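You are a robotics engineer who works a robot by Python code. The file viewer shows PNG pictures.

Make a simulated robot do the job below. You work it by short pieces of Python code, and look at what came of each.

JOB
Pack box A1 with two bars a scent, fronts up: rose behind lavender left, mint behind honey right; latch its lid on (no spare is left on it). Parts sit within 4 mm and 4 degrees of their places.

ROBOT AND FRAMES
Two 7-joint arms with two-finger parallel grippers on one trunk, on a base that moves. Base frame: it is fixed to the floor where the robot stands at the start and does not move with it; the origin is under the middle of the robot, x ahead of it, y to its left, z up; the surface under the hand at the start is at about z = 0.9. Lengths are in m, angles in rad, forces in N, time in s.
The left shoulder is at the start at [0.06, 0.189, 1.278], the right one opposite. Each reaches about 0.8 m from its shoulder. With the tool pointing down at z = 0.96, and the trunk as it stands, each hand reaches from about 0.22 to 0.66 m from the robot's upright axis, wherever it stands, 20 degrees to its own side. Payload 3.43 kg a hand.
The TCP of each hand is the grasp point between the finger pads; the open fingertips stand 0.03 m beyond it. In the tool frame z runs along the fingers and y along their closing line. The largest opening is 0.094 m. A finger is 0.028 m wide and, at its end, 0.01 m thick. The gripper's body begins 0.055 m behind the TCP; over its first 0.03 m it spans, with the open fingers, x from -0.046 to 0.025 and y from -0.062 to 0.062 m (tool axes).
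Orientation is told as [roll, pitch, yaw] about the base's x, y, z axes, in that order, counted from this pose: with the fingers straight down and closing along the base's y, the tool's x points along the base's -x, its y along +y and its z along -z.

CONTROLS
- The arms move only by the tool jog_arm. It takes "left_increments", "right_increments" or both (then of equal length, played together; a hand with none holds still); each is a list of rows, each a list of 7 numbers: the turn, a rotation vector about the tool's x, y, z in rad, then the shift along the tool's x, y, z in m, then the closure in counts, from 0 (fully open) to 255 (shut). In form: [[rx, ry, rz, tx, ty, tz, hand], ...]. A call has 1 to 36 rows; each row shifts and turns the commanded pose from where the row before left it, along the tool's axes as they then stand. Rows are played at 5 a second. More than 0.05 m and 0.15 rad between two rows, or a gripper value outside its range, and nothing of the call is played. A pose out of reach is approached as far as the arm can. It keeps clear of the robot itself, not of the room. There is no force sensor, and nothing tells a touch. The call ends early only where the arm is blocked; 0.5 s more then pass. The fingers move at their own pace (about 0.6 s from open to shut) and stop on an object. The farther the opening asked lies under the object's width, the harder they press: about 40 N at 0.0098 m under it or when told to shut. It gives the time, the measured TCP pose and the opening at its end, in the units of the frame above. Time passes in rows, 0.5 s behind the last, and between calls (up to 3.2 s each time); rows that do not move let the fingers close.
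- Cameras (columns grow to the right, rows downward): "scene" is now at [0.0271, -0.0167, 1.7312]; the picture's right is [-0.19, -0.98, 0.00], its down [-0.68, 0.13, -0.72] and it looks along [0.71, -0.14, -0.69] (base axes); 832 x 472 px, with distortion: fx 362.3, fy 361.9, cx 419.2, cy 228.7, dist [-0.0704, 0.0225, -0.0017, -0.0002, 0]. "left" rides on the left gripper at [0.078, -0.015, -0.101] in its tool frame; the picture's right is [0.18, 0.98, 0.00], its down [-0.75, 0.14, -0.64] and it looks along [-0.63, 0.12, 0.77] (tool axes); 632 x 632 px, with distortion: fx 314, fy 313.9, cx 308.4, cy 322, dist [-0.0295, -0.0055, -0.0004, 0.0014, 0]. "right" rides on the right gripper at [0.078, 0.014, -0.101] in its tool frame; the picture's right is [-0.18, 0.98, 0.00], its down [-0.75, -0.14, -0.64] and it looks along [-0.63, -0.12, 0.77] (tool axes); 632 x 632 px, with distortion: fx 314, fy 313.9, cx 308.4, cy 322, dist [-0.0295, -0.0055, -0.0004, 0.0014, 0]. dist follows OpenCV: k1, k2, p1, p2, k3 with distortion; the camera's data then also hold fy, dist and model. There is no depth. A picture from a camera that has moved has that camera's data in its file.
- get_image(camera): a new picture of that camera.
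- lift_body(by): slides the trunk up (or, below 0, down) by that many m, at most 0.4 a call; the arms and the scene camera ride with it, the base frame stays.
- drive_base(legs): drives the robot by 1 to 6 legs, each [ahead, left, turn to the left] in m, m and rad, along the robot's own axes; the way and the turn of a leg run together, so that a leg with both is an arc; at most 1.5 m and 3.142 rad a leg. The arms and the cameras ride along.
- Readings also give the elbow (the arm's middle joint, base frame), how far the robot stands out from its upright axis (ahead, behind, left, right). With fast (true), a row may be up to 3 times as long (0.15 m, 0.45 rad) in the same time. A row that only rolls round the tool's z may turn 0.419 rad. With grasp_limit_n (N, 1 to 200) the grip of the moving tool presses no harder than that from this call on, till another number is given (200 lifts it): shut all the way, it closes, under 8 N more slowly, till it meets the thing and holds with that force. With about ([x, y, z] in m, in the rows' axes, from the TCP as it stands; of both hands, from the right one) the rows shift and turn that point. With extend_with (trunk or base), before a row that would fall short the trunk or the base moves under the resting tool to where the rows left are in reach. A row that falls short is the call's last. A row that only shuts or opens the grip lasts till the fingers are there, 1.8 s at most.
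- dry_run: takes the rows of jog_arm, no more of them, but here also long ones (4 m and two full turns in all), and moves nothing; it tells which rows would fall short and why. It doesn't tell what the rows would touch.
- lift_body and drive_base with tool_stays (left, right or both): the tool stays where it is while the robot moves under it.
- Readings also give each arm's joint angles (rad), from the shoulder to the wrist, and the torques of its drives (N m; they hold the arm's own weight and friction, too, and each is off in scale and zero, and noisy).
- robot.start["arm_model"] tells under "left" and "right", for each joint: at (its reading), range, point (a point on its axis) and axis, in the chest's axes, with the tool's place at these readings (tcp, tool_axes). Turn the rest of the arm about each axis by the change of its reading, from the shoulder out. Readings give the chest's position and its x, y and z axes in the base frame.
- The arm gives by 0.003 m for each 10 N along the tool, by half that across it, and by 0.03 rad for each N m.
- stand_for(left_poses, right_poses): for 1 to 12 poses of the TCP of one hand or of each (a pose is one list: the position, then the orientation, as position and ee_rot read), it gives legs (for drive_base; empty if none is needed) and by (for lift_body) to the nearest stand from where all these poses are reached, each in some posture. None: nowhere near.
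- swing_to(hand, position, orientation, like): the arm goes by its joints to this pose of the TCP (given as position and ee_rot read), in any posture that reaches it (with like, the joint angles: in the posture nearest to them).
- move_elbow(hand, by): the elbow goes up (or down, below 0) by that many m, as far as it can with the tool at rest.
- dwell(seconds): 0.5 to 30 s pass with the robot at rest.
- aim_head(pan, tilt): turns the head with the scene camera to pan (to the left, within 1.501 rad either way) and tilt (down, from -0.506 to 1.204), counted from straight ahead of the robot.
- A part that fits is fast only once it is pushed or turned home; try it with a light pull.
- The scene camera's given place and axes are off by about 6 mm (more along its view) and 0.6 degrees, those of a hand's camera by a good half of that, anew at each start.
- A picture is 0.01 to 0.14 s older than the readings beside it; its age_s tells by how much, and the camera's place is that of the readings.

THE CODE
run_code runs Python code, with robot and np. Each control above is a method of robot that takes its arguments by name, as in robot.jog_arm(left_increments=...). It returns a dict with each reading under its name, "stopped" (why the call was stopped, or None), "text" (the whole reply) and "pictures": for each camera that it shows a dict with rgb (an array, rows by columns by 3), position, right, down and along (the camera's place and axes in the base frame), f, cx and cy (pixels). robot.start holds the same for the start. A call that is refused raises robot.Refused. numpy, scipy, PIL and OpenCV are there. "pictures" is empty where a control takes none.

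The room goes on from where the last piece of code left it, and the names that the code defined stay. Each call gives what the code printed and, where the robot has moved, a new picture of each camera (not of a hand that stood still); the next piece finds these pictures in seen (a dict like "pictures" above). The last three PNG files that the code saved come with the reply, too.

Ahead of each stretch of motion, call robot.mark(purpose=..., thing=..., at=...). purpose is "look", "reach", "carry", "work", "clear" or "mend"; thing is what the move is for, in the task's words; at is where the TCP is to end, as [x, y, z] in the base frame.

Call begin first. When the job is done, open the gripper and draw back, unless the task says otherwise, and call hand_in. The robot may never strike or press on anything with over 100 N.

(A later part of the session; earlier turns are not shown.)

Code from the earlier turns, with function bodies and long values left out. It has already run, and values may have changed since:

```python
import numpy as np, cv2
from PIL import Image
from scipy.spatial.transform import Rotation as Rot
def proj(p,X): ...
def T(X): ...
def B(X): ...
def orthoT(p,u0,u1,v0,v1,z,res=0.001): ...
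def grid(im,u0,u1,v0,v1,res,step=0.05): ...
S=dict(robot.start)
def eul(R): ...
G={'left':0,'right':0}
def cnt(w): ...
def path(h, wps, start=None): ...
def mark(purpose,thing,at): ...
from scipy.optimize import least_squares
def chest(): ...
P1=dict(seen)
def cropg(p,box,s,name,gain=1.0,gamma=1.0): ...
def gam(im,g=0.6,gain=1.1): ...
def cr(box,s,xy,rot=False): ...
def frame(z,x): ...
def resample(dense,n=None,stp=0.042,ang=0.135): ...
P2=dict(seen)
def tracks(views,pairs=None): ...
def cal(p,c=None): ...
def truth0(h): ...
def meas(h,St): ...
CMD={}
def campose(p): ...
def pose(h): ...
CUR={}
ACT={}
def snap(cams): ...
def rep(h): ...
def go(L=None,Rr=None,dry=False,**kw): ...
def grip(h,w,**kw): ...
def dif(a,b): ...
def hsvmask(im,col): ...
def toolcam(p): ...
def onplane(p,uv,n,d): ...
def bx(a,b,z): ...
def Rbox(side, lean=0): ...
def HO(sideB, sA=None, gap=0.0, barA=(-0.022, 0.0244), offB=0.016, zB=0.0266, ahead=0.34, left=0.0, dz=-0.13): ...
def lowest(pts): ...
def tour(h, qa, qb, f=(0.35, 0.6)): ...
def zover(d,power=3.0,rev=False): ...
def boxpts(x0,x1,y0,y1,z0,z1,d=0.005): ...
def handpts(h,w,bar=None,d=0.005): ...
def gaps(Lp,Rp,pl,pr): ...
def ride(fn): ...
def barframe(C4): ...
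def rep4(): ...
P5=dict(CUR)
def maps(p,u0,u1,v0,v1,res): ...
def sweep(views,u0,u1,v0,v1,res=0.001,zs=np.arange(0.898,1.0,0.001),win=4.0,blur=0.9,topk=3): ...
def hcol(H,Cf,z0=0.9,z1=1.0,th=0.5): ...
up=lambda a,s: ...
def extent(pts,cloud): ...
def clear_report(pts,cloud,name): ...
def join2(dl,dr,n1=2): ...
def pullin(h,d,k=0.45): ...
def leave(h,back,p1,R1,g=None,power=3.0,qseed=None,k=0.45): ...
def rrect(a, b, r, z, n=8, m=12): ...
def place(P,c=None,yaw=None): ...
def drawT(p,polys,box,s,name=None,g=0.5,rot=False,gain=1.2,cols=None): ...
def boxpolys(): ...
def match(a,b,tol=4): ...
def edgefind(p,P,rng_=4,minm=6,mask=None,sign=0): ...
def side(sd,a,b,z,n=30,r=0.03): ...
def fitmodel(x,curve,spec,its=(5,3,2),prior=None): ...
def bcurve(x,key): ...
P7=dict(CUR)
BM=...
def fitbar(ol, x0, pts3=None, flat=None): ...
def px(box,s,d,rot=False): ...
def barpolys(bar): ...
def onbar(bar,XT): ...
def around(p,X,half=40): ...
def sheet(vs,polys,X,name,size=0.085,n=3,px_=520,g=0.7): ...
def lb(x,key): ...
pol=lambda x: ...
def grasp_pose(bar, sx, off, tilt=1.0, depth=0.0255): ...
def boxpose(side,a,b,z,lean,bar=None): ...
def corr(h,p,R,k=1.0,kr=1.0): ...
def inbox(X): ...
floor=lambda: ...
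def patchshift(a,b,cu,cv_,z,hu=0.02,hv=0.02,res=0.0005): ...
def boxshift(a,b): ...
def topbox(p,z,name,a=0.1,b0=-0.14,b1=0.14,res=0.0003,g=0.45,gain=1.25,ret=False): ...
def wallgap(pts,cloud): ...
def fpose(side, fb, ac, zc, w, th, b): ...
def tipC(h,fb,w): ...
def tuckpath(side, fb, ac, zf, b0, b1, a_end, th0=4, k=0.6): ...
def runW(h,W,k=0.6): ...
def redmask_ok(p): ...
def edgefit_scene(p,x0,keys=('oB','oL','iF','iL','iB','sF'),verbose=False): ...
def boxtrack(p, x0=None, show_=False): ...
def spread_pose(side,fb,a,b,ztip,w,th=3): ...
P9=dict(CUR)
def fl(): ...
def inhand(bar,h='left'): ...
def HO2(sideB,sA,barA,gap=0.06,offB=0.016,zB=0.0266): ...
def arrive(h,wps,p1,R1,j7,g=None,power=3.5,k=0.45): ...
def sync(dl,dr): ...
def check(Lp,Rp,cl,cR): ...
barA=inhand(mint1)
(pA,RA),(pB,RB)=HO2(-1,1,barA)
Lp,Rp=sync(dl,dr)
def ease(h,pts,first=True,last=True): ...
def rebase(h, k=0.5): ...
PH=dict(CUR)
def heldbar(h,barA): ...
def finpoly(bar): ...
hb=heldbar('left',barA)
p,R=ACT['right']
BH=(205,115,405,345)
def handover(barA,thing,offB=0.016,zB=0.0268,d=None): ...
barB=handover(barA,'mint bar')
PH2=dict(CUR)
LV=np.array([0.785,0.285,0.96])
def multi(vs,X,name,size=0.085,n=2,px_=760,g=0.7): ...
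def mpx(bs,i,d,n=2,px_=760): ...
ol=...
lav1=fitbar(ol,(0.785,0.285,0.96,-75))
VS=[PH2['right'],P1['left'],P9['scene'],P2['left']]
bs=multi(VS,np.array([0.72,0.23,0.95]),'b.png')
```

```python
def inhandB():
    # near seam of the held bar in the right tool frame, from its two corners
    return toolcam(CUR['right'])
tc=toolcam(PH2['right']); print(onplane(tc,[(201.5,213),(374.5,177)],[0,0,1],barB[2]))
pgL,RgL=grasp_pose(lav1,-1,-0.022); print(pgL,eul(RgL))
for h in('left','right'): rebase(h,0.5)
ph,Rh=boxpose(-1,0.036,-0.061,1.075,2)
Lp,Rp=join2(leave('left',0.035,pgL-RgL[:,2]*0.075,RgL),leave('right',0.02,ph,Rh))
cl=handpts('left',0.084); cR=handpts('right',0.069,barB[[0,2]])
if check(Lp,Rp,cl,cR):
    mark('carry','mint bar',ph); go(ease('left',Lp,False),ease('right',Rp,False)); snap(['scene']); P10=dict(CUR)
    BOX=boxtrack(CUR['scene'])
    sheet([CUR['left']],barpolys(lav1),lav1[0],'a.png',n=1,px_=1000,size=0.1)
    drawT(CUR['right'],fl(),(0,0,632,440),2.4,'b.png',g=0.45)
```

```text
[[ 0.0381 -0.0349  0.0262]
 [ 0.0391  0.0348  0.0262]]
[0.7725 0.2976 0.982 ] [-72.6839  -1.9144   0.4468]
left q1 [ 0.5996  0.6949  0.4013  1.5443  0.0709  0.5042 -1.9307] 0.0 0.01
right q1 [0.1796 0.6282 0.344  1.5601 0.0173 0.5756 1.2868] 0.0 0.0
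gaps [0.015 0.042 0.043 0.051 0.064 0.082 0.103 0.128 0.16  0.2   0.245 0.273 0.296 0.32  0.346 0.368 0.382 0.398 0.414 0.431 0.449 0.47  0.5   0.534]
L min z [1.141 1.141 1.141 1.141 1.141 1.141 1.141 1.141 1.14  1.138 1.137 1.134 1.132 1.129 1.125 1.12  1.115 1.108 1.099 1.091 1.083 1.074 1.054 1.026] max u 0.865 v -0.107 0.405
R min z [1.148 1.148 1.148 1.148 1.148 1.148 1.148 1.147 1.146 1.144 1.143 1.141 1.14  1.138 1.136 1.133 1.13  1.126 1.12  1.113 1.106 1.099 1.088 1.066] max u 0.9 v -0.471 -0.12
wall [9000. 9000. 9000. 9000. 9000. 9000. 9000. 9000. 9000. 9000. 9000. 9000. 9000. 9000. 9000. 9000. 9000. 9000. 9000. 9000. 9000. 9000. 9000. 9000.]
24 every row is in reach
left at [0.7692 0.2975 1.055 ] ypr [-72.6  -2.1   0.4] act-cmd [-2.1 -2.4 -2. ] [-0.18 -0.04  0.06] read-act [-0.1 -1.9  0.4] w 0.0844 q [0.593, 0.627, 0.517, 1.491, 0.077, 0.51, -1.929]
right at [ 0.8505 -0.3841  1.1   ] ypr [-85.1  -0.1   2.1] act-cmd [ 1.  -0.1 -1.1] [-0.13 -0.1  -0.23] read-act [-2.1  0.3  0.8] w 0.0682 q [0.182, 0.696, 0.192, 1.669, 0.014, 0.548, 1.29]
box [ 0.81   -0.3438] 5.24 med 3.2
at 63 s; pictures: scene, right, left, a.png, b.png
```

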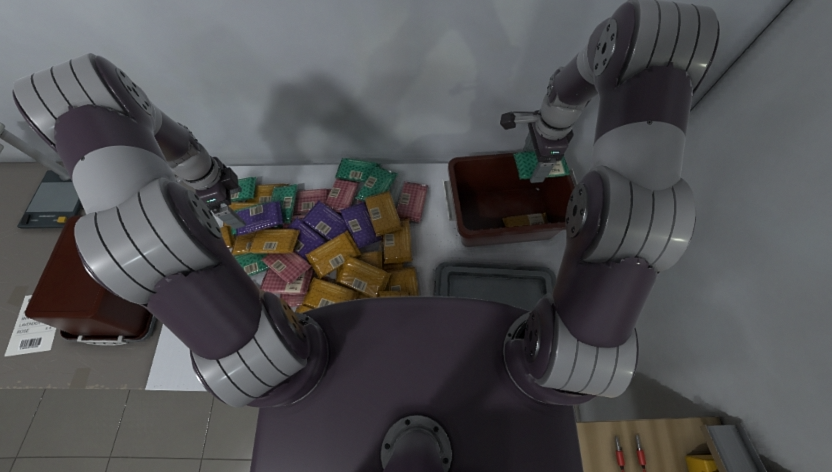

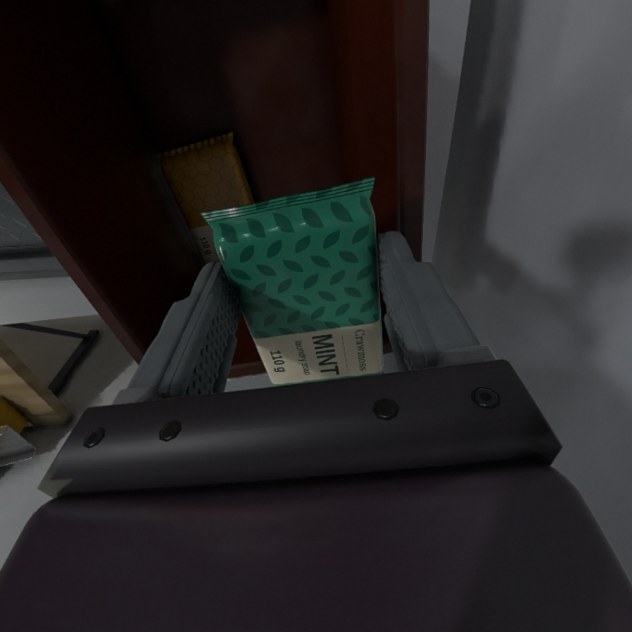

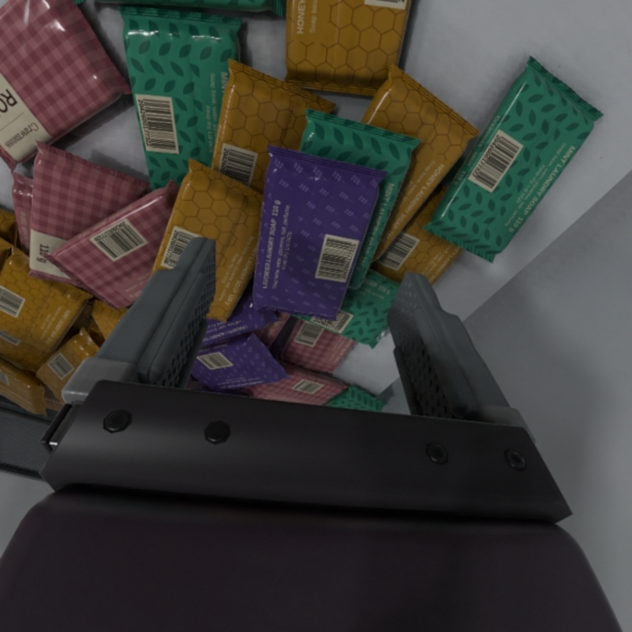

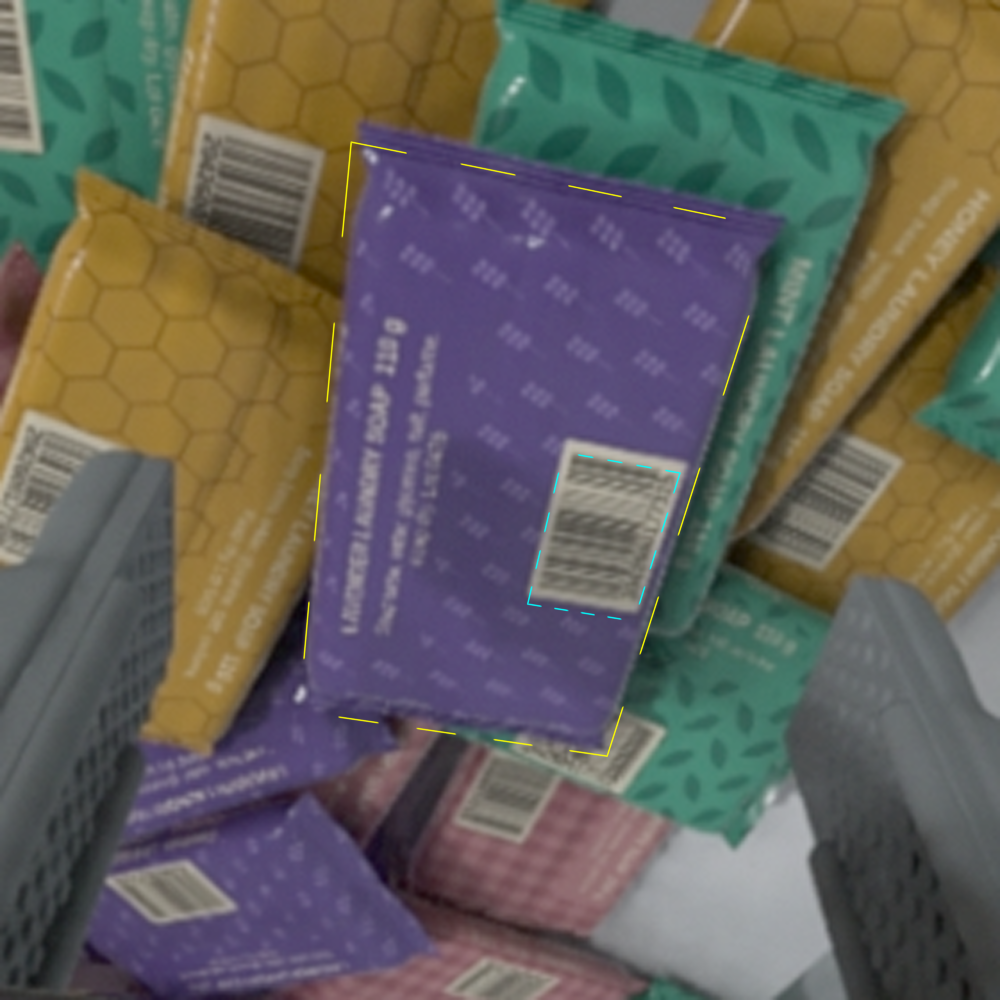

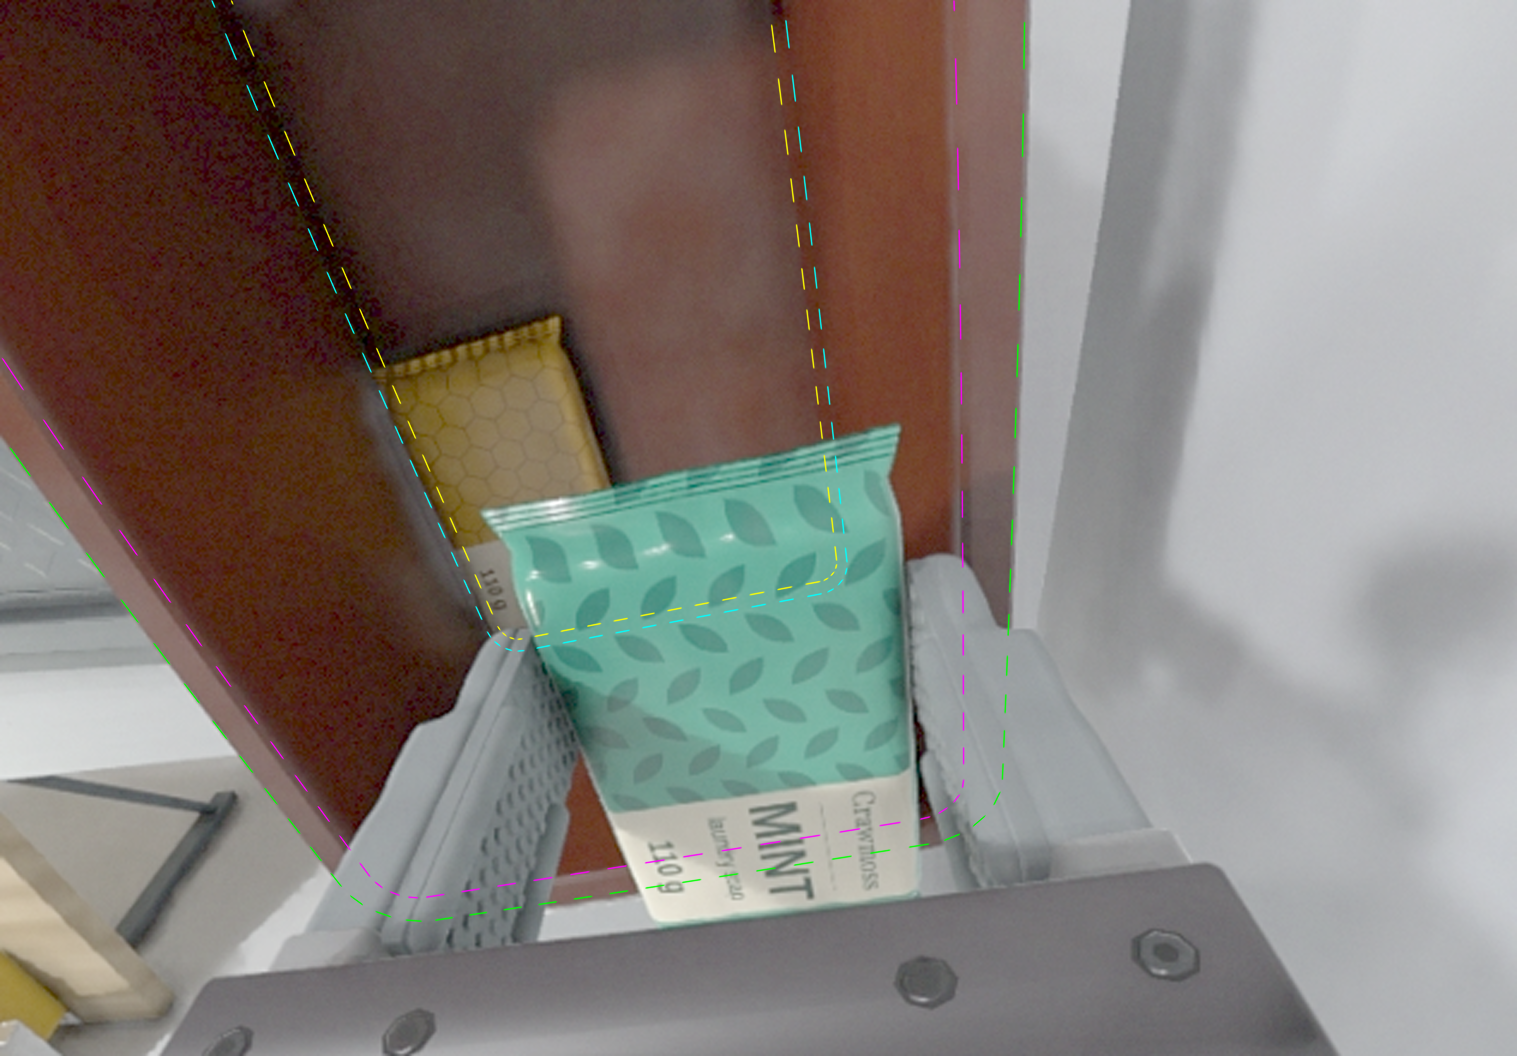

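```python
def sheetpx(p,X,size,px_,d):
    half=int(np.clip(size*p['f']/np.linalg.norm(T(p['position'])-X),20,230)); return px(around(p,X,half),px_/(2*half),d)
o2=(P10['left'],sheetpx(P10['left'],lav1[0],0.1,1000,dict(mm=(358,120),mp=(785,217),pp=(612,748),pm=(312,706),mi=(568,438),mo=(688,461),po=(638,611),pi=(532,593))))
fitbar([o2],(0.78,0.28,0.957,-73))
lav1=fitbar([o2]+ol,(0.78,0.28,0.957,-73))
pgL,RgL=grasp_pose(lav1,-1,-0.023); print(pgL,eul(RgL))
barB=np.array([-0.0183,0,0.0262])
p1,R1=boxpose(-1,0.034,-0.0615,0.955,2.5)
Rp=path('right',[(*corr('right',p1,R1,0.5),None,0.027)]); print(wallgap(Rp,cR))
Lp=path('left',[(*corr('left',pgL-RgL[:,2]*0.028,RgL,0.5),None,len(Rp))])
if go(Lp,Rp,dry=True):
    mark('carry','mint bar',p1); go(Lp,Rp)
    print('bar in box',inbox(ACT['right'][0]+ACT['right'][1]@barB),'left vs grasp',RgL.T@(ACT['left'][0]-pgL))
    sheet([CUR['left']],barpolys(lav1),lav1[0],'a.png',n=1,px_=800)
    drawT(CUR['right'],fl(),(0,0,632,440),2,'b.png',g=0.45)
```

```text
bar [0.7793 0.2784 0.9567] yaw a -72.8 slope a,b [2.2 1.5] res 1.3 0.45
bar [0.7793 0.2781 0.9572] yaw a -72.5 slope a,b [1.  1.3] res 1.6 0.77
[0.7717 0.3002 0.9823] [-72.4875  -0.9625   1.3356]
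[9000.    11.4    8.9    6.3    3.8]
5 every row is in reach
left at [0.7724 0.3011 1.01  ] ypr [-72.7  -0.9   1. ] act-cmd [ 0.5 -0.6 -1.3] [-0.22  0.3  -0.12] read-act [-0.3 -1.9 -1.2] w 0.0844 q [0.593, 0.766, 0.546, 1.407, 0.051, 0.41, -1.908]
right at [ 0.8451 -0.3824  0.9816] ypr [-84.5  -0.2   2.3] act-cmd [-1.   1.3 -0.1] [-0.36  0.1   0.02] read-act [-1.5  0.8  0.1] w 0.0682 q [0.182, 0.983, 0.278, 1.532, 0.03, 0.307, 1.265]
bar in box [[ 0.0326 -0.0601  0.9555]] left vs grasp [ 0.0001  0.0016 -0.0277]
at 65 s; pictures: scene, right, left, a.png, b.png
```

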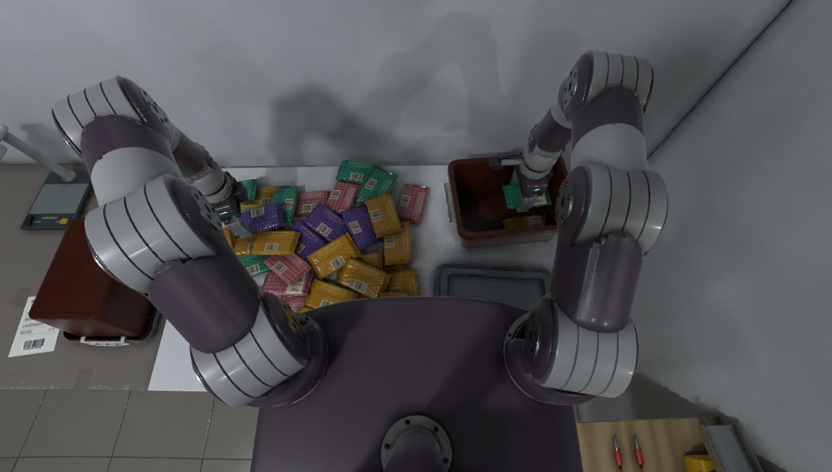

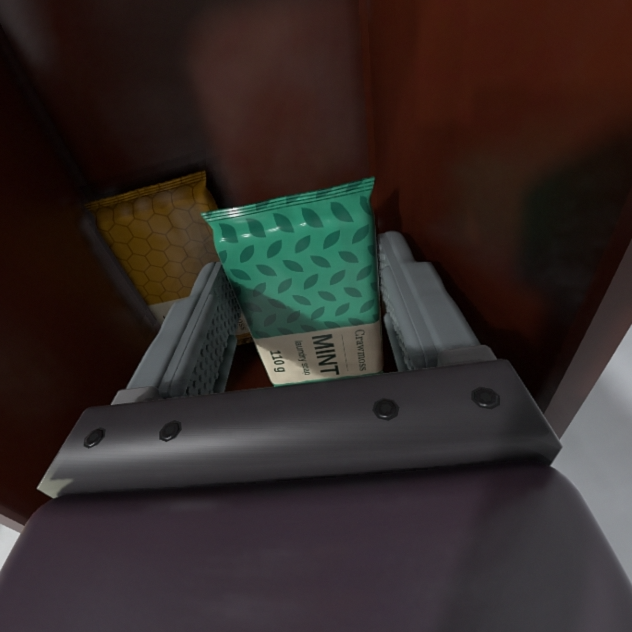

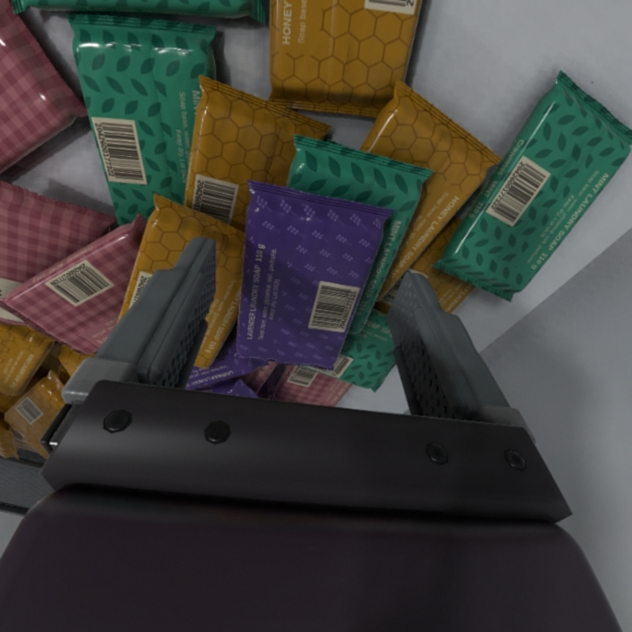

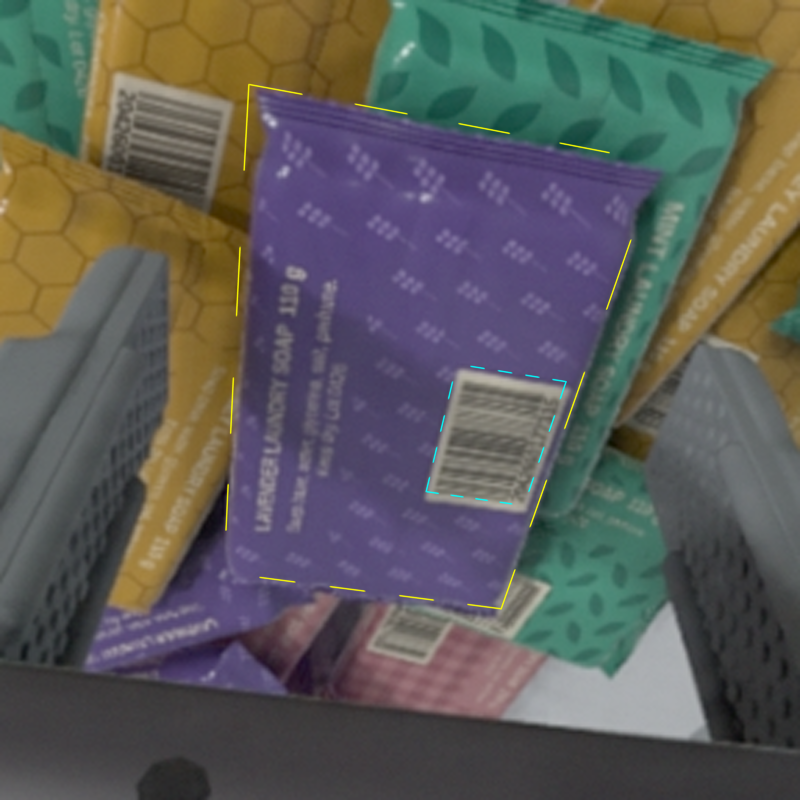

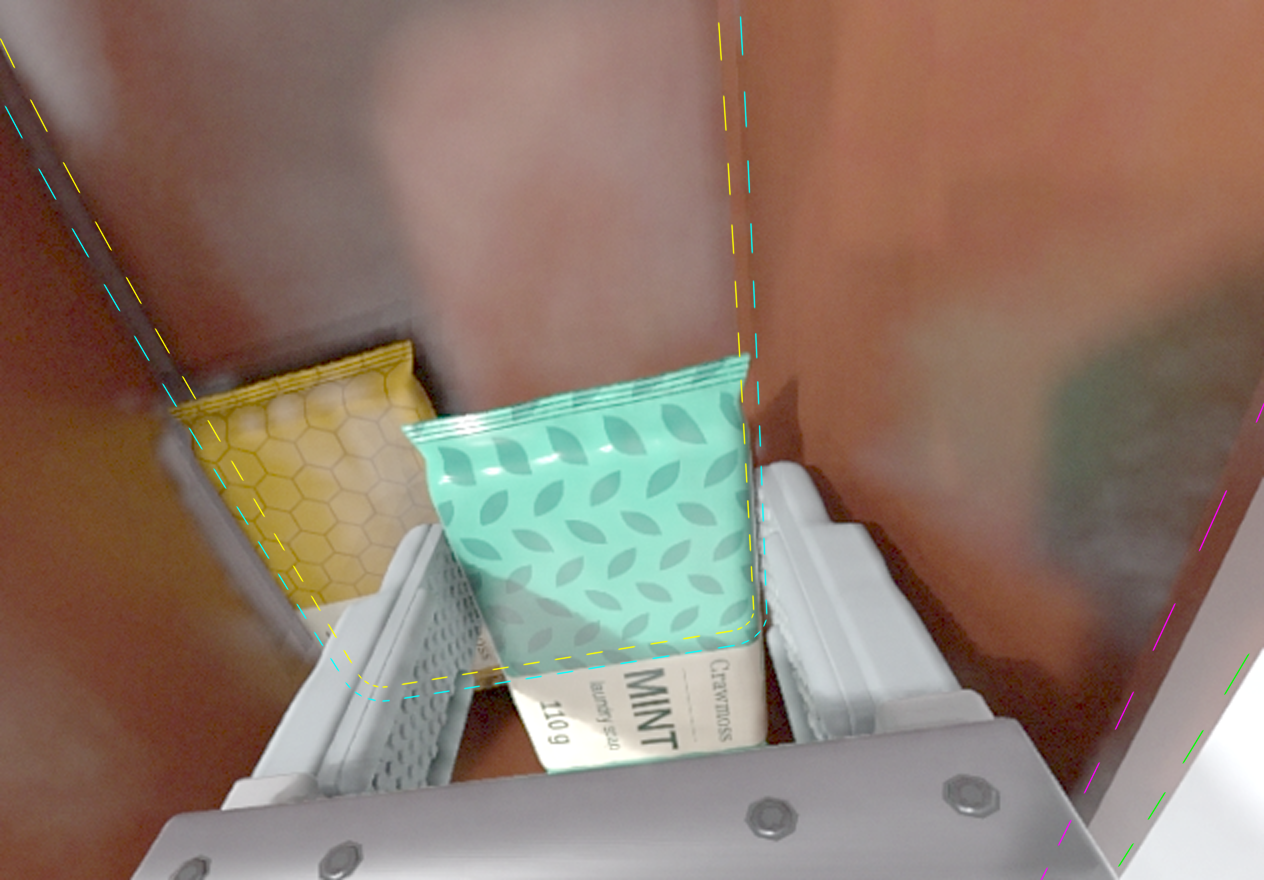

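```python
pgL,RgL=grasp_pose((lav1[0]+[0.0007,-0.001,0],lav1[1]),-1,-0.023,depth=0.0258)
p1,R1=boxpose(-1,0.0335,-0.0595,0.9262,2.2); print(wallgap([(p1,R1,0)],cR))
Rp=path('right',[(*corr('right',p1,R1,0.7),None,3)])
Lp=path('left',[(*corr('left',pgL,RgL,0.7),None,3)])
mark('carry','mint bar',p1); go(Lp,Rp)
print('bar in box',inbox(ACT['right'][0]+ACT['right'][1]@barB),tipC('right',1,0.069),'left vs grasp',RgL.T@(ACT['left'][0]-pgL))
sheet([CUR['left']],barpolys(lav1),lav1[0],'a.png',n=1,px_=800)
drawT(CUR['right'],fl(),(0,0,632,440),2,'b.png',g=0.45);
```

```text
[1.7]
left at [0.7704 0.2992 0.9827] ypr [-72.7  -1.1   1.4] act-cmd [-1.6 -0.5 -0.8] [-0.29  0.19 -0.35] read-act [-1.7 -1.3 -0.2] w 0.0844 q [0.593, 0.833, 0.564, 1.37, 0.072, 0.358, -1.929]
right at [ 0.8464 -0.3814  0.9547] ypr [-84.9   0.2   2.7] act-cmd [-0.4  1.4  2.2] [-0.11 -0.33 -0.13] read-act [-1.  -0.5 -0.1] w 0.0682 q [0.182, 1.063, 0.286, 1.471, 0.056, 0.279, 1.246]
bar in box [[ 0.034  -0.059   0.9284]] [[-0.0002 -0.0406  0.9231]
 [ 0.0687 -0.0407  0.9263]] left vs grasp [ 0.0005 -0.0019 -0.0002]
at 66 s; pictures: scene, right, left, a.png, b.png
```

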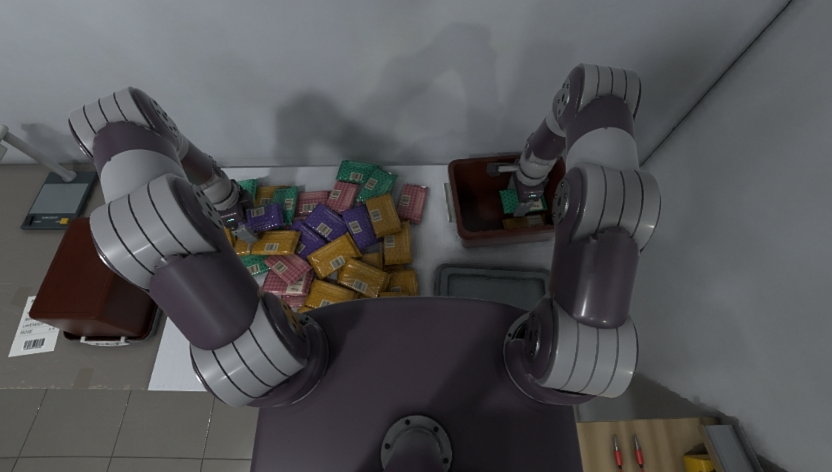

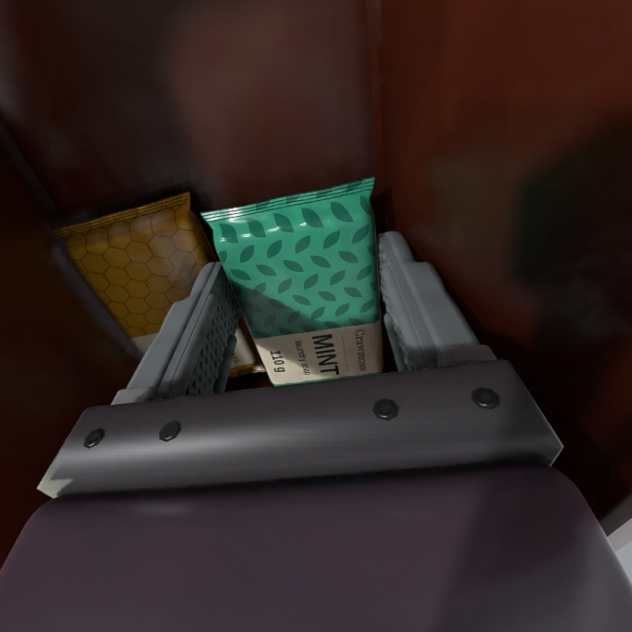

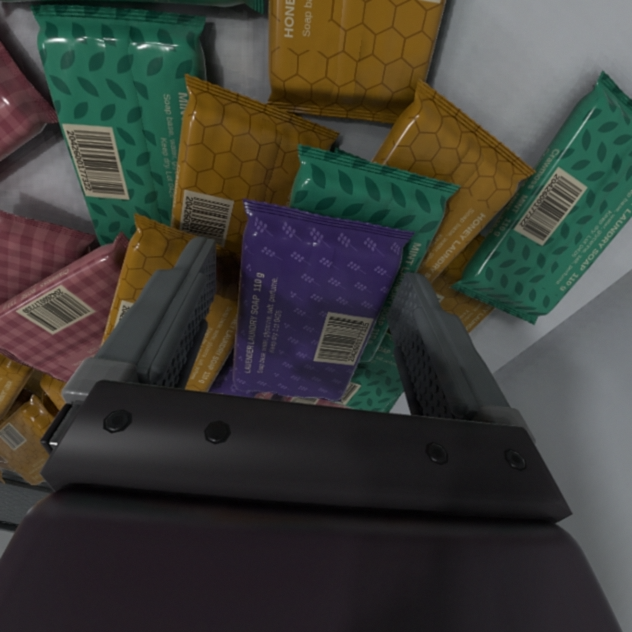

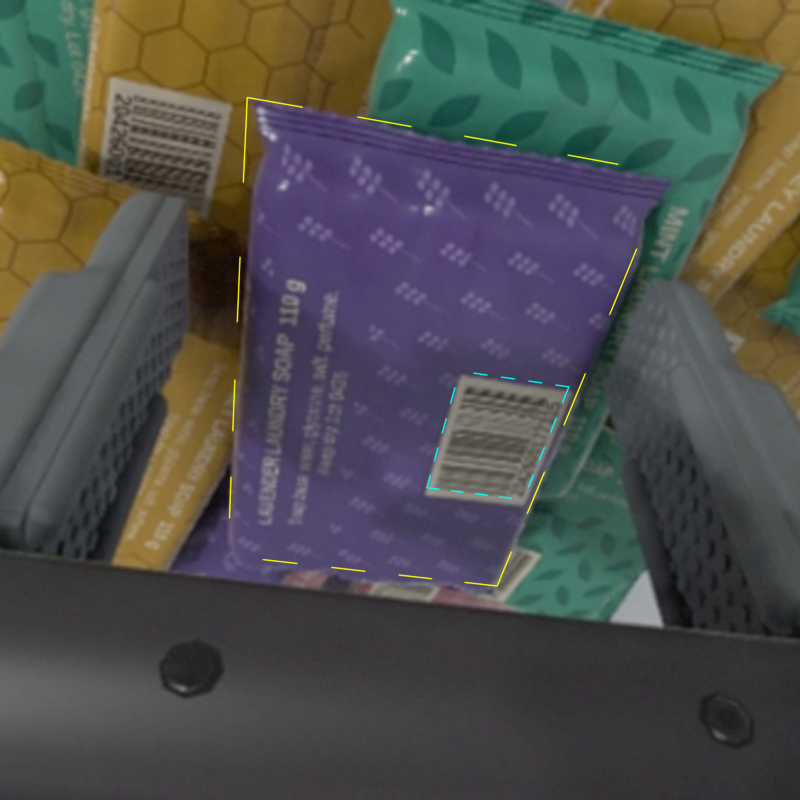

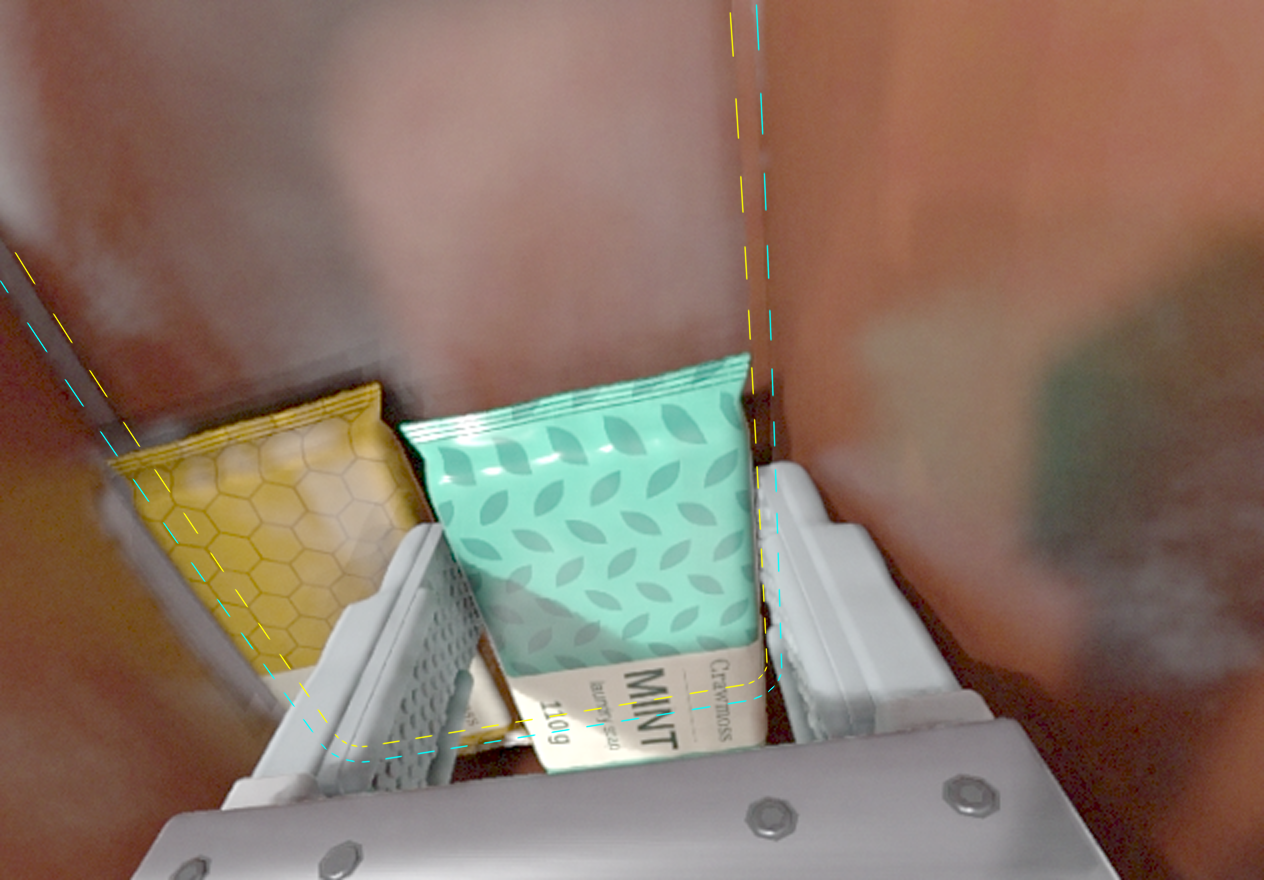

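```python
def release(fb,thing,left=None,rise=0.045,w=0.0735,h='right'):
    p,R=CMD[h]; d=bx(-fb*0.001,0,-0.001)-bx(0,0,0); up=bx(-fb*0.004,0,rise)-bx(0,0,0)
    Rp=[(p+d,R,cnt(w))]*3+[(p+d+up*f,R,cnt(w)) for f in(0.25,0.65,1.0)]
    mark('clear',thing,p+d+up)
    if h=='right': go(left,Rp,grasp_limit_n=25)
    else: go(Rp,left,grasp_limit_n=25)
    snap(['scene'])
release(1,'mint bar',[CMD['left']+(255.,)])
BOX=boxtrack(CUR['scene'])
topbox(CUR['right'],0.911,'a.png',b1=0.04,res=0.0002);
```

```text
left at [0.7698 0.2983 0.9818] ypr [-72.7  -0.7   1.5] act-cmd [-2.2 -1.3 -1.8] [ 0.08  0.22 -0.33] read-act [-1.1 -0.8  0.5] w 0.0684 q [0.59, 0.831, 0.565, 1.372, 0.061, 0.351, -1.915]
right at [ 0.8425 -0.3826  0.9985] ypr [-84.9   0.1   2.6] act-cmd [0.7 0.6 2. ] [-0.19 -0.24 -0.13] read-act [-1.9  0.3 -0.1] w 0.0737 q [0.185, 0.929, 0.286, 1.567, 0.045, 0.316, 1.253]
box [ 0.8201 -0.3437] 5.57 med 3.2
at 68 s; pictures: scene, right, left, a.png
```

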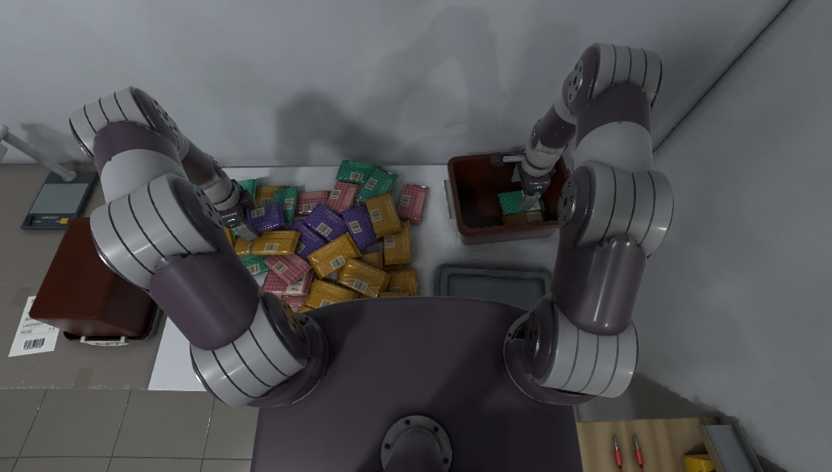

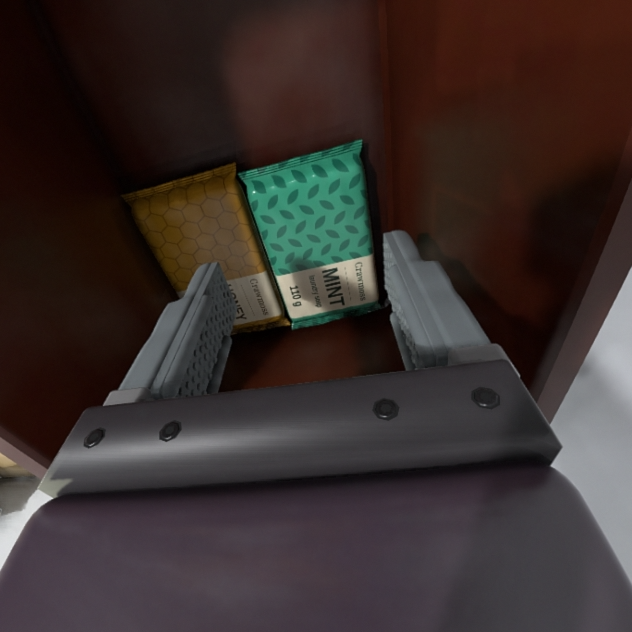

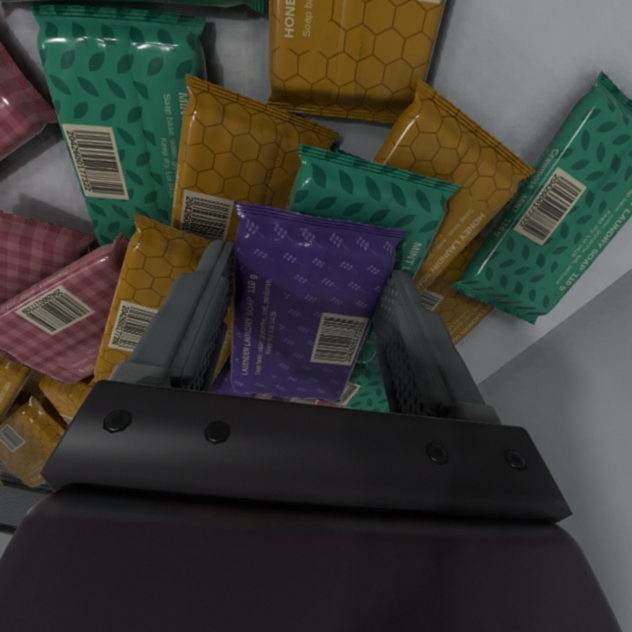

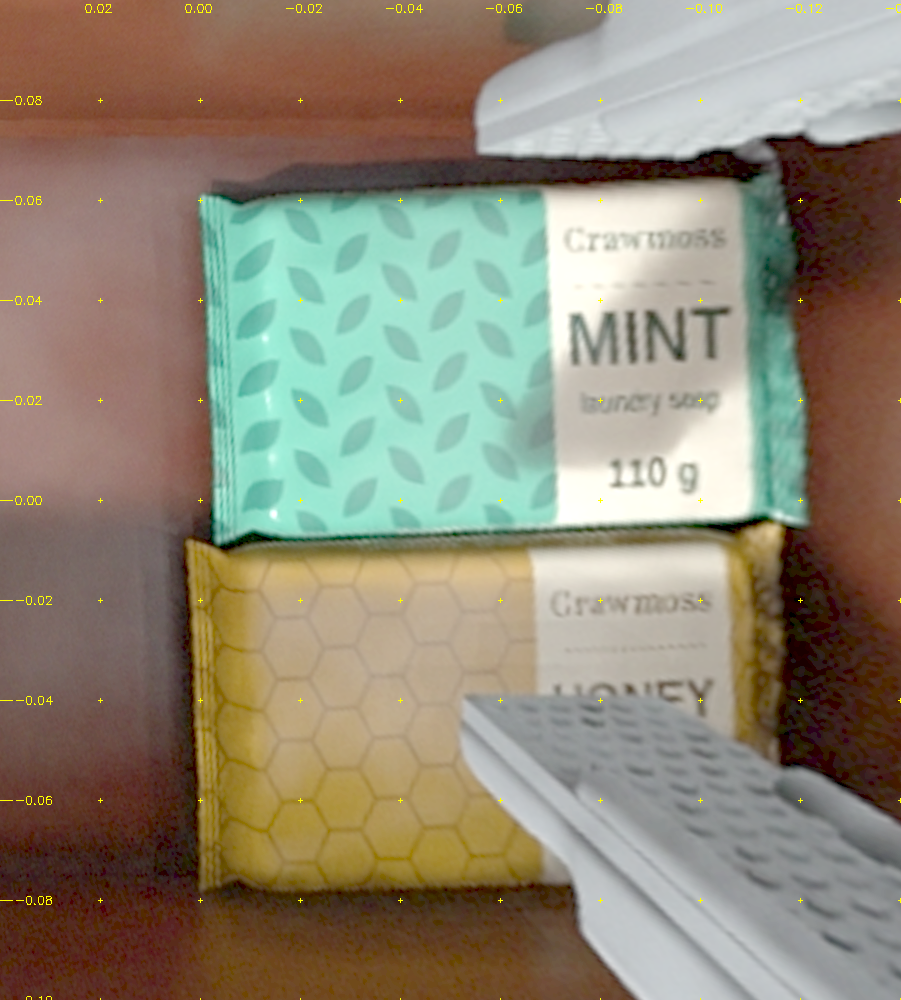

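```python
P11=dict(CUR)
barA=inhand((lav1[0]+[0.0007,-0.001,0],lav1[1])); print(barA[0],np.degrees(Rot.from_matrix(barA[1]).as_rotvec()))
HC=np.array([0.70,-0.12,1.195])
def HO2(sideB,sA,barA,gap=0.06,offB=0.016,zB=0.0266):
    H=HC; RA=frame([0,-1,0],[sA,0,0])@barA[1].T; RB=frame([0,1,0],[sideB,0,0])
    return (H-RA@barA[0],RA),(H-RB@np.array([-offB,0,zB+gap]),RB)
for h in('left','right'): rebase(h,0.5)
(pA,RA),(pB,RB)=HO2(1,-1,barA)
pL=CMD['left'][0]; pR=CMD['right'][0]
dl=arrive('left',[(pL+[0,0,0.04],None),(pL+[-0.005,-0.005,0.10],None)],pA,RA,1.6)
dr=arrive('right',[(pR+[-0.02,0.015,0.10],None)],pB,RB,-1.5,g=cnt(0.086))
Lp,Rp=sync(dl,dr); cl=handpts('left',0.069,barA[0][[0,2]]); cR=handpts('right',0.08)
print(check(Lp,Rp,cl,cR))
```

```text
[-0.023   0.      0.0249] [ 0.     -0.2539  0.    ]
left qa [ 0.5873  0.5599  0.5194  1.5406  0.0435  0.498  -1.8917] q1 [ 0.1548  0.5844  0.7159  1.9346 -1.7299 -1.5554  1.4776] 0.0 0.0
right qa [0.1576 0.6418 0.2499 1.7698 0.0361 0.4394 1.2914] q1 [ 0.3403  0.6599  0.6288  1.7881 -1.9101 -1.5929 -1.5106] 0.0 0.0
gaps [0.504 0.497 0.487 0.477 0.471 0.47  0.474 0.482 0.487 0.493 0.5   0.504 0.502 0.496 0.481 0.462 0.445 0.431 0.418 0.401 0.384 0.367 0.349 0.325
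 0.303 0.283 0.248 0.212 0.18  0.152 0.123 0.099 0.078 0.06  0.049 0.045 0.049]
L min z [0.985 1.021 1.051 1.062 1.073 1.083 1.091 1.099 1.105 1.111 1.116 1.121 1.124 1.127 1.13  1.133 1.136 1.136 1.136 1.136 1.135 1.135 1.135 1.135
 1.135 1.136 1.137 1.139 1.14  1.141 1.141 1.142 1.144 1.145 1.145 1.145 1.145] max u 0.859 v -0.133 0.401
R min z [1.006 1.046 1.071 1.081 1.089 1.097 1.105 1.112 1.118 1.124 1.13  1.135 1.137 1.138 1.139 1.139 1.138 1.137 1.137 1.136 1.135 1.135 1.134 1.134
 1.134 1.135 1.135 1.136 1.136 1.137 1.138 1.139 1.14  1.14  1.14  1.14  1.14 ] max u 0.89 v -0.469 -0.169
wall [  27.8 9000.  9000.  9000.  9000.  9000.  9000.  9000.  9000.  9000.  9000.  9000.  9000.  9000.  9000.  9000.  9000.  9000.  9000.  9000.  9000.
 9000.  9000.  9000.  9000.  9000.  9000.  9000.  9000.  9000.  9000.  9000.  9000.  9000.  9000.  9000.  9000. ]
37 every row is in reach
True
at 68 s; pictures: scene
```

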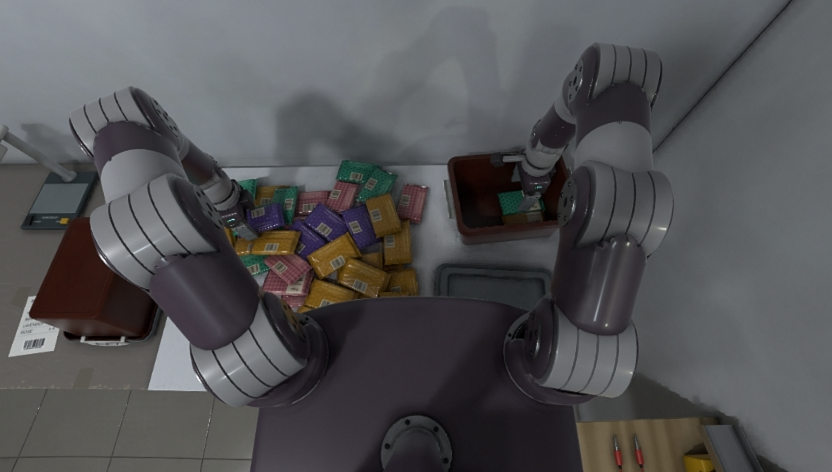

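```python
_rs=resample
def resample(dense,n=None,stp=0.045,ang=0.1475): return _rs(dense,n,stp,ang)
Lp,Rp=sync(dl,dr); Lp,Rp=ease('left',Lp),ease('right',Rp); print(len(Lp))
if go(Lp,Rp,dry=True):
    mark('carry','lavender bar',pA); go(Lp,Rp); snap(['scene']); PH=dict(CUR)
    hb=heldbar('left',barA); p,R=ACT['right']; print('bar in right',R.T@(hb[0]-p),R.T@hb[1][:,0])
    drawT(PH['right'],finpoly(hb),BH,4,'a.png',g=0.6)
```

```text
36
36 every row is in reach
left at [ 0.679  -0.0972  1.1954] ypr [ -0.3  -0.1 -90.4] act-cmd [ 1.9 -2.2  0.4] [-0.45 -0.07 -0.01] read-act [-1.3  0.5  0. ] w 0.0684 q [0.147, 0.557, 0.808, 1.859, -1.724, -1.567, 1.491]
right at [ 0.7174 -0.2074  1.1954] ypr [-180.    -0.2  -90. ] act-cmd [ 1.4 -0.8  0.4] [-0.01  0.21  0.04] read-act [-3.1  0.2  2.3] w 0.0858 q [0.34, 0.567, 0.815, 1.653, -1.911, -1.606, -1.471]
bar in right [-0.0154 -0.0002  0.0852] [-1.      0.0048  0.0007]
at 75 s; pictures: scene, right, left, a.png
```

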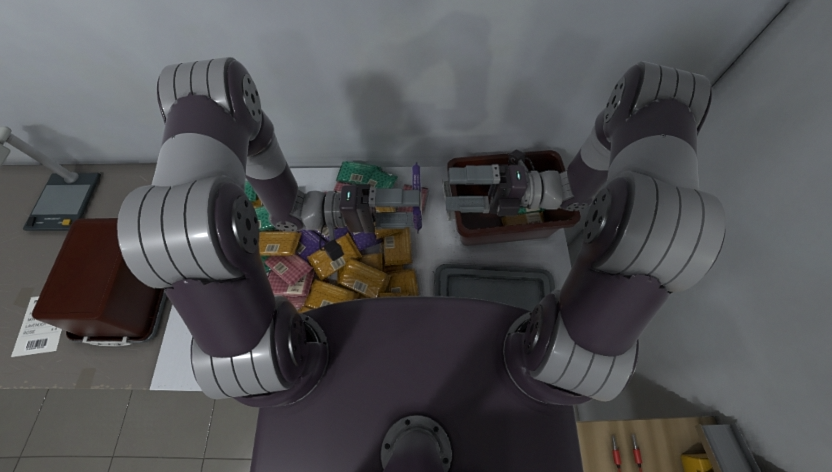

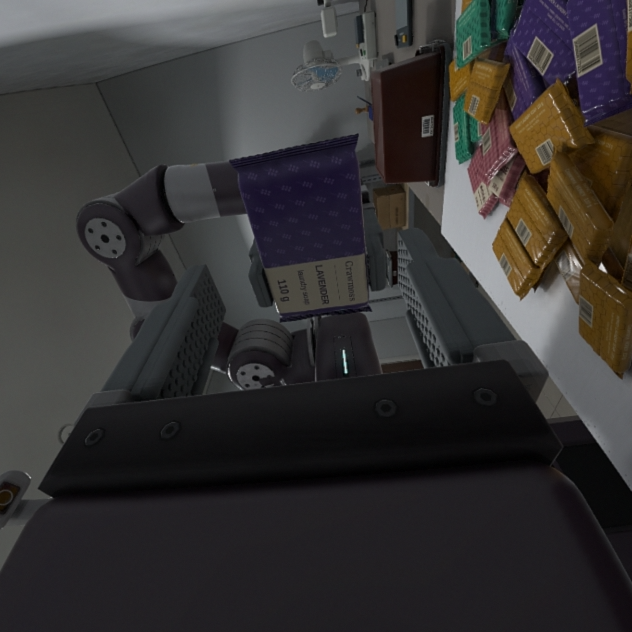

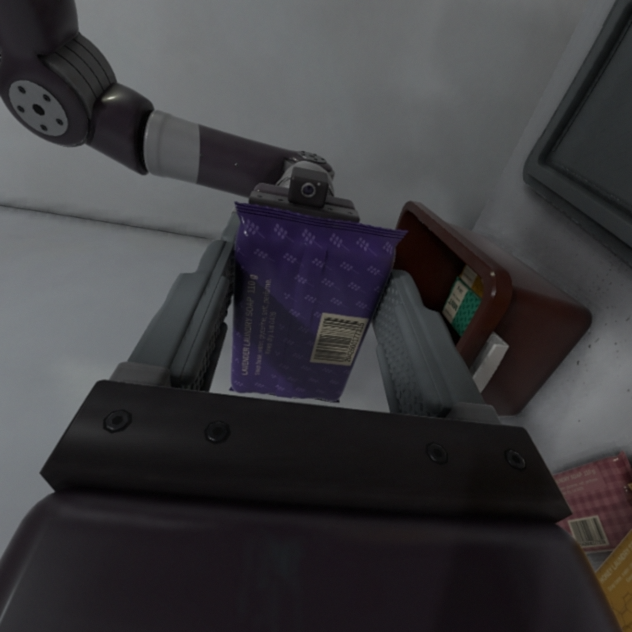

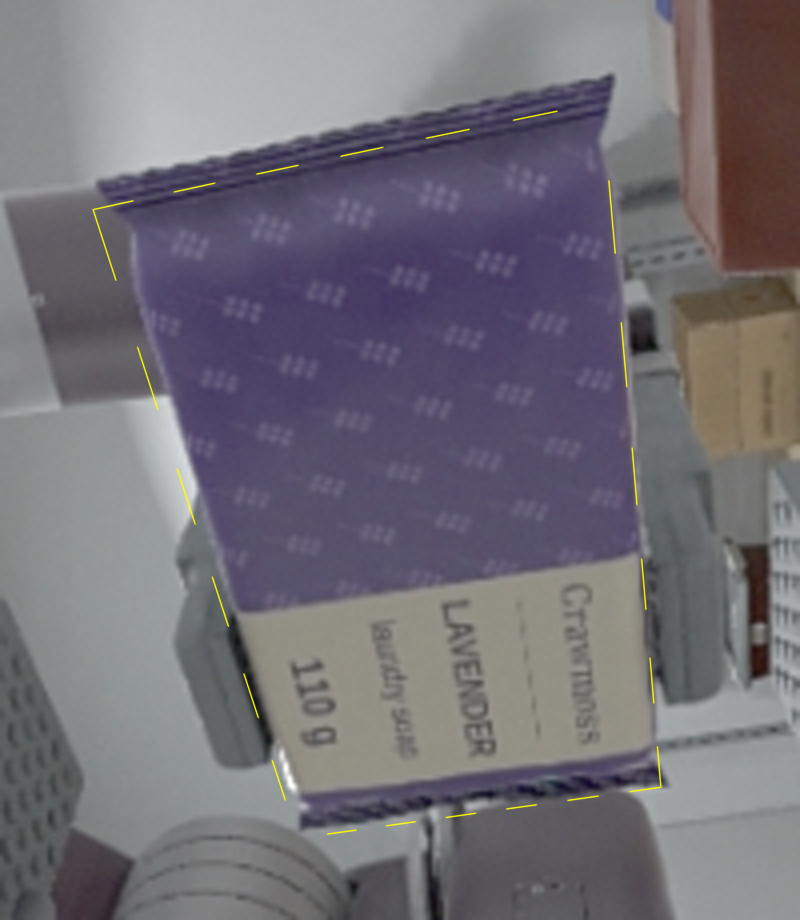

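```python
def fit_held(rp,lp,barA):
    # rp: right picture corners near-left, near-right, far-right, far-left ; lp: the same for the left picture (None if hidden)
    hb=heldbar('left',barA); M=np.array([[.0572,.0347,0],[.0572,-.0347,0],[-.0572,-.0347,0],[-.0572,.0347,0]])
    O=[]
    for p,uvs in((CUR['right'],rp),(CUR['left'],lp)):
        q=cal(p); pr=proj(q,B(M@hb[1].T+hb[0]))
        for uv in uvs:
            if uv is not None: O.append((q,int(np.linalg.norm(pr-uv,axis=1).argmin()),np.array(uv,float),p['cam']))
    def f(x):
        R=Rot.from_rotvec(x[3:6]).as_matrix()@hb[1]
        r=[proj(q,B(R@M[i]+hb[0]+x[:3]+(x[6:9] if c=='left' else 0)))[0]-uv for q,i,uv,c in O]
        return np.r_[np.concatenate(r)/0.8,x[6:9]/0.0012,x[3:6]/0.03]
    s=least_squares(f,np.zeros(9),x_scale=0.001); x=s.x; R=Rot.from_rotvec(x[3:6]).as_matrix()@hb[1]; c=hb[0]+x[:3]
    p,Rr=ACT['right']; print('shift',np.round(x[:3]*1e3,1),np.round(np.degrees(x[3:6]),1),'left off',np.round(x[6:]*1e3,1),'rms',np.sqrt(np.mean(s.fun**2)).round(2),'in right',Rr.T@(c-p))
    pl,Rl=ACT['left']; a=Rl.T@R[:,0]; print('in left',Rl.T@(c+x[6:9]-pl))
    return Rl.T@(c-pl),Rot.from_rotvec([0,-np.arctan2(a[2],a[0]),0]).as_matrix()
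barA2=fit_held([cr(BH,4,v) for v in[(96,182),(615,73),(668,786),(298,829)]],[(235.5,202),(407,231),(229.5,390),(339,402)],barA)
print(barA2[0],np.degrees(Rot.from_matrix(barA2[1]).as_rotvec()))
```

```text
shift [ 3.1 -1.2 -1.4] [-0.6  0.3  1. ] left off [-1.7  0.8  1.2] rms 0.64 in right [-0.0123  0.0012  0.0839]
in left [-0.0243  0.0002  0.0254]
[-0.0261  0.0014  0.0261] [ 0.     -1.2417  0.    ]
at 75 s; pictures: none, as the robot has not moved
```

```python
barB=handover(barA2,'lavender bar'); print(barB); PH2=dict(CUR)
tc=toolcam(CUR['right'])
ims=[grid(gam(orthoT(cal(p),0.50,0.74,0.10,0.36,z,0.0004),0.7),0.50,0.74,0.10,0.36,0.0004,0.02) for p,z in((P2['left'],0.915),(P10['left'],0.915),(P7['left'],0.915),(P5['right'],0.93))]
Image.fromarray(np.vstack([np.hstack(ims[:2]),np.hstack(ims[2:])])).save('a.png')
cropg(CUR['right'],(185,155,425,400),4,'b.png',1.2,0.6)
```

```text
gap [0.014]
right at [ 0.7222 -0.151   1.1947] ypr [-179.1   -0.2  -89.5] act-cmd [ 1.7 -1.6  0.5] [-0.05  0.41 -0.06] read-act [-2.9  0.3  0.5] w 0.0858 q [0.157, 0.555, 0.831, 1.669, -1.744, -1.578, -1.484]
bar in right [-0.0168  0.0003  0.0278]
right at [ 0.722  -0.1514  1.1951] ypr [-179.2   -0.1  -89.6] act-cmd [ 1.5 -2.   0.9] [ 0.09  0.32 -0.18] read-act [-2.9  0.4  0.4] w 0.0687 q [0.159, 0.553, 0.833, 1.67, -1.744, -1.58, -1.487]
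left at [ 0.6765 -0.0955  1.1949] ypr [ -0.2   0.2 -90.1] act-cmd [-0.6 -0.5 -0.1] [-0.07  0.23  0.05] read-act [ 0.3 -0.9  2. ] w 0.0845 q [0.15, 0.55, 0.806, 1.864, -1.726, -1.559, 1.494]
[-0.0166  0.      0.0282]
at 79 s; pictures: scene, right, left, a.png, b.png
```

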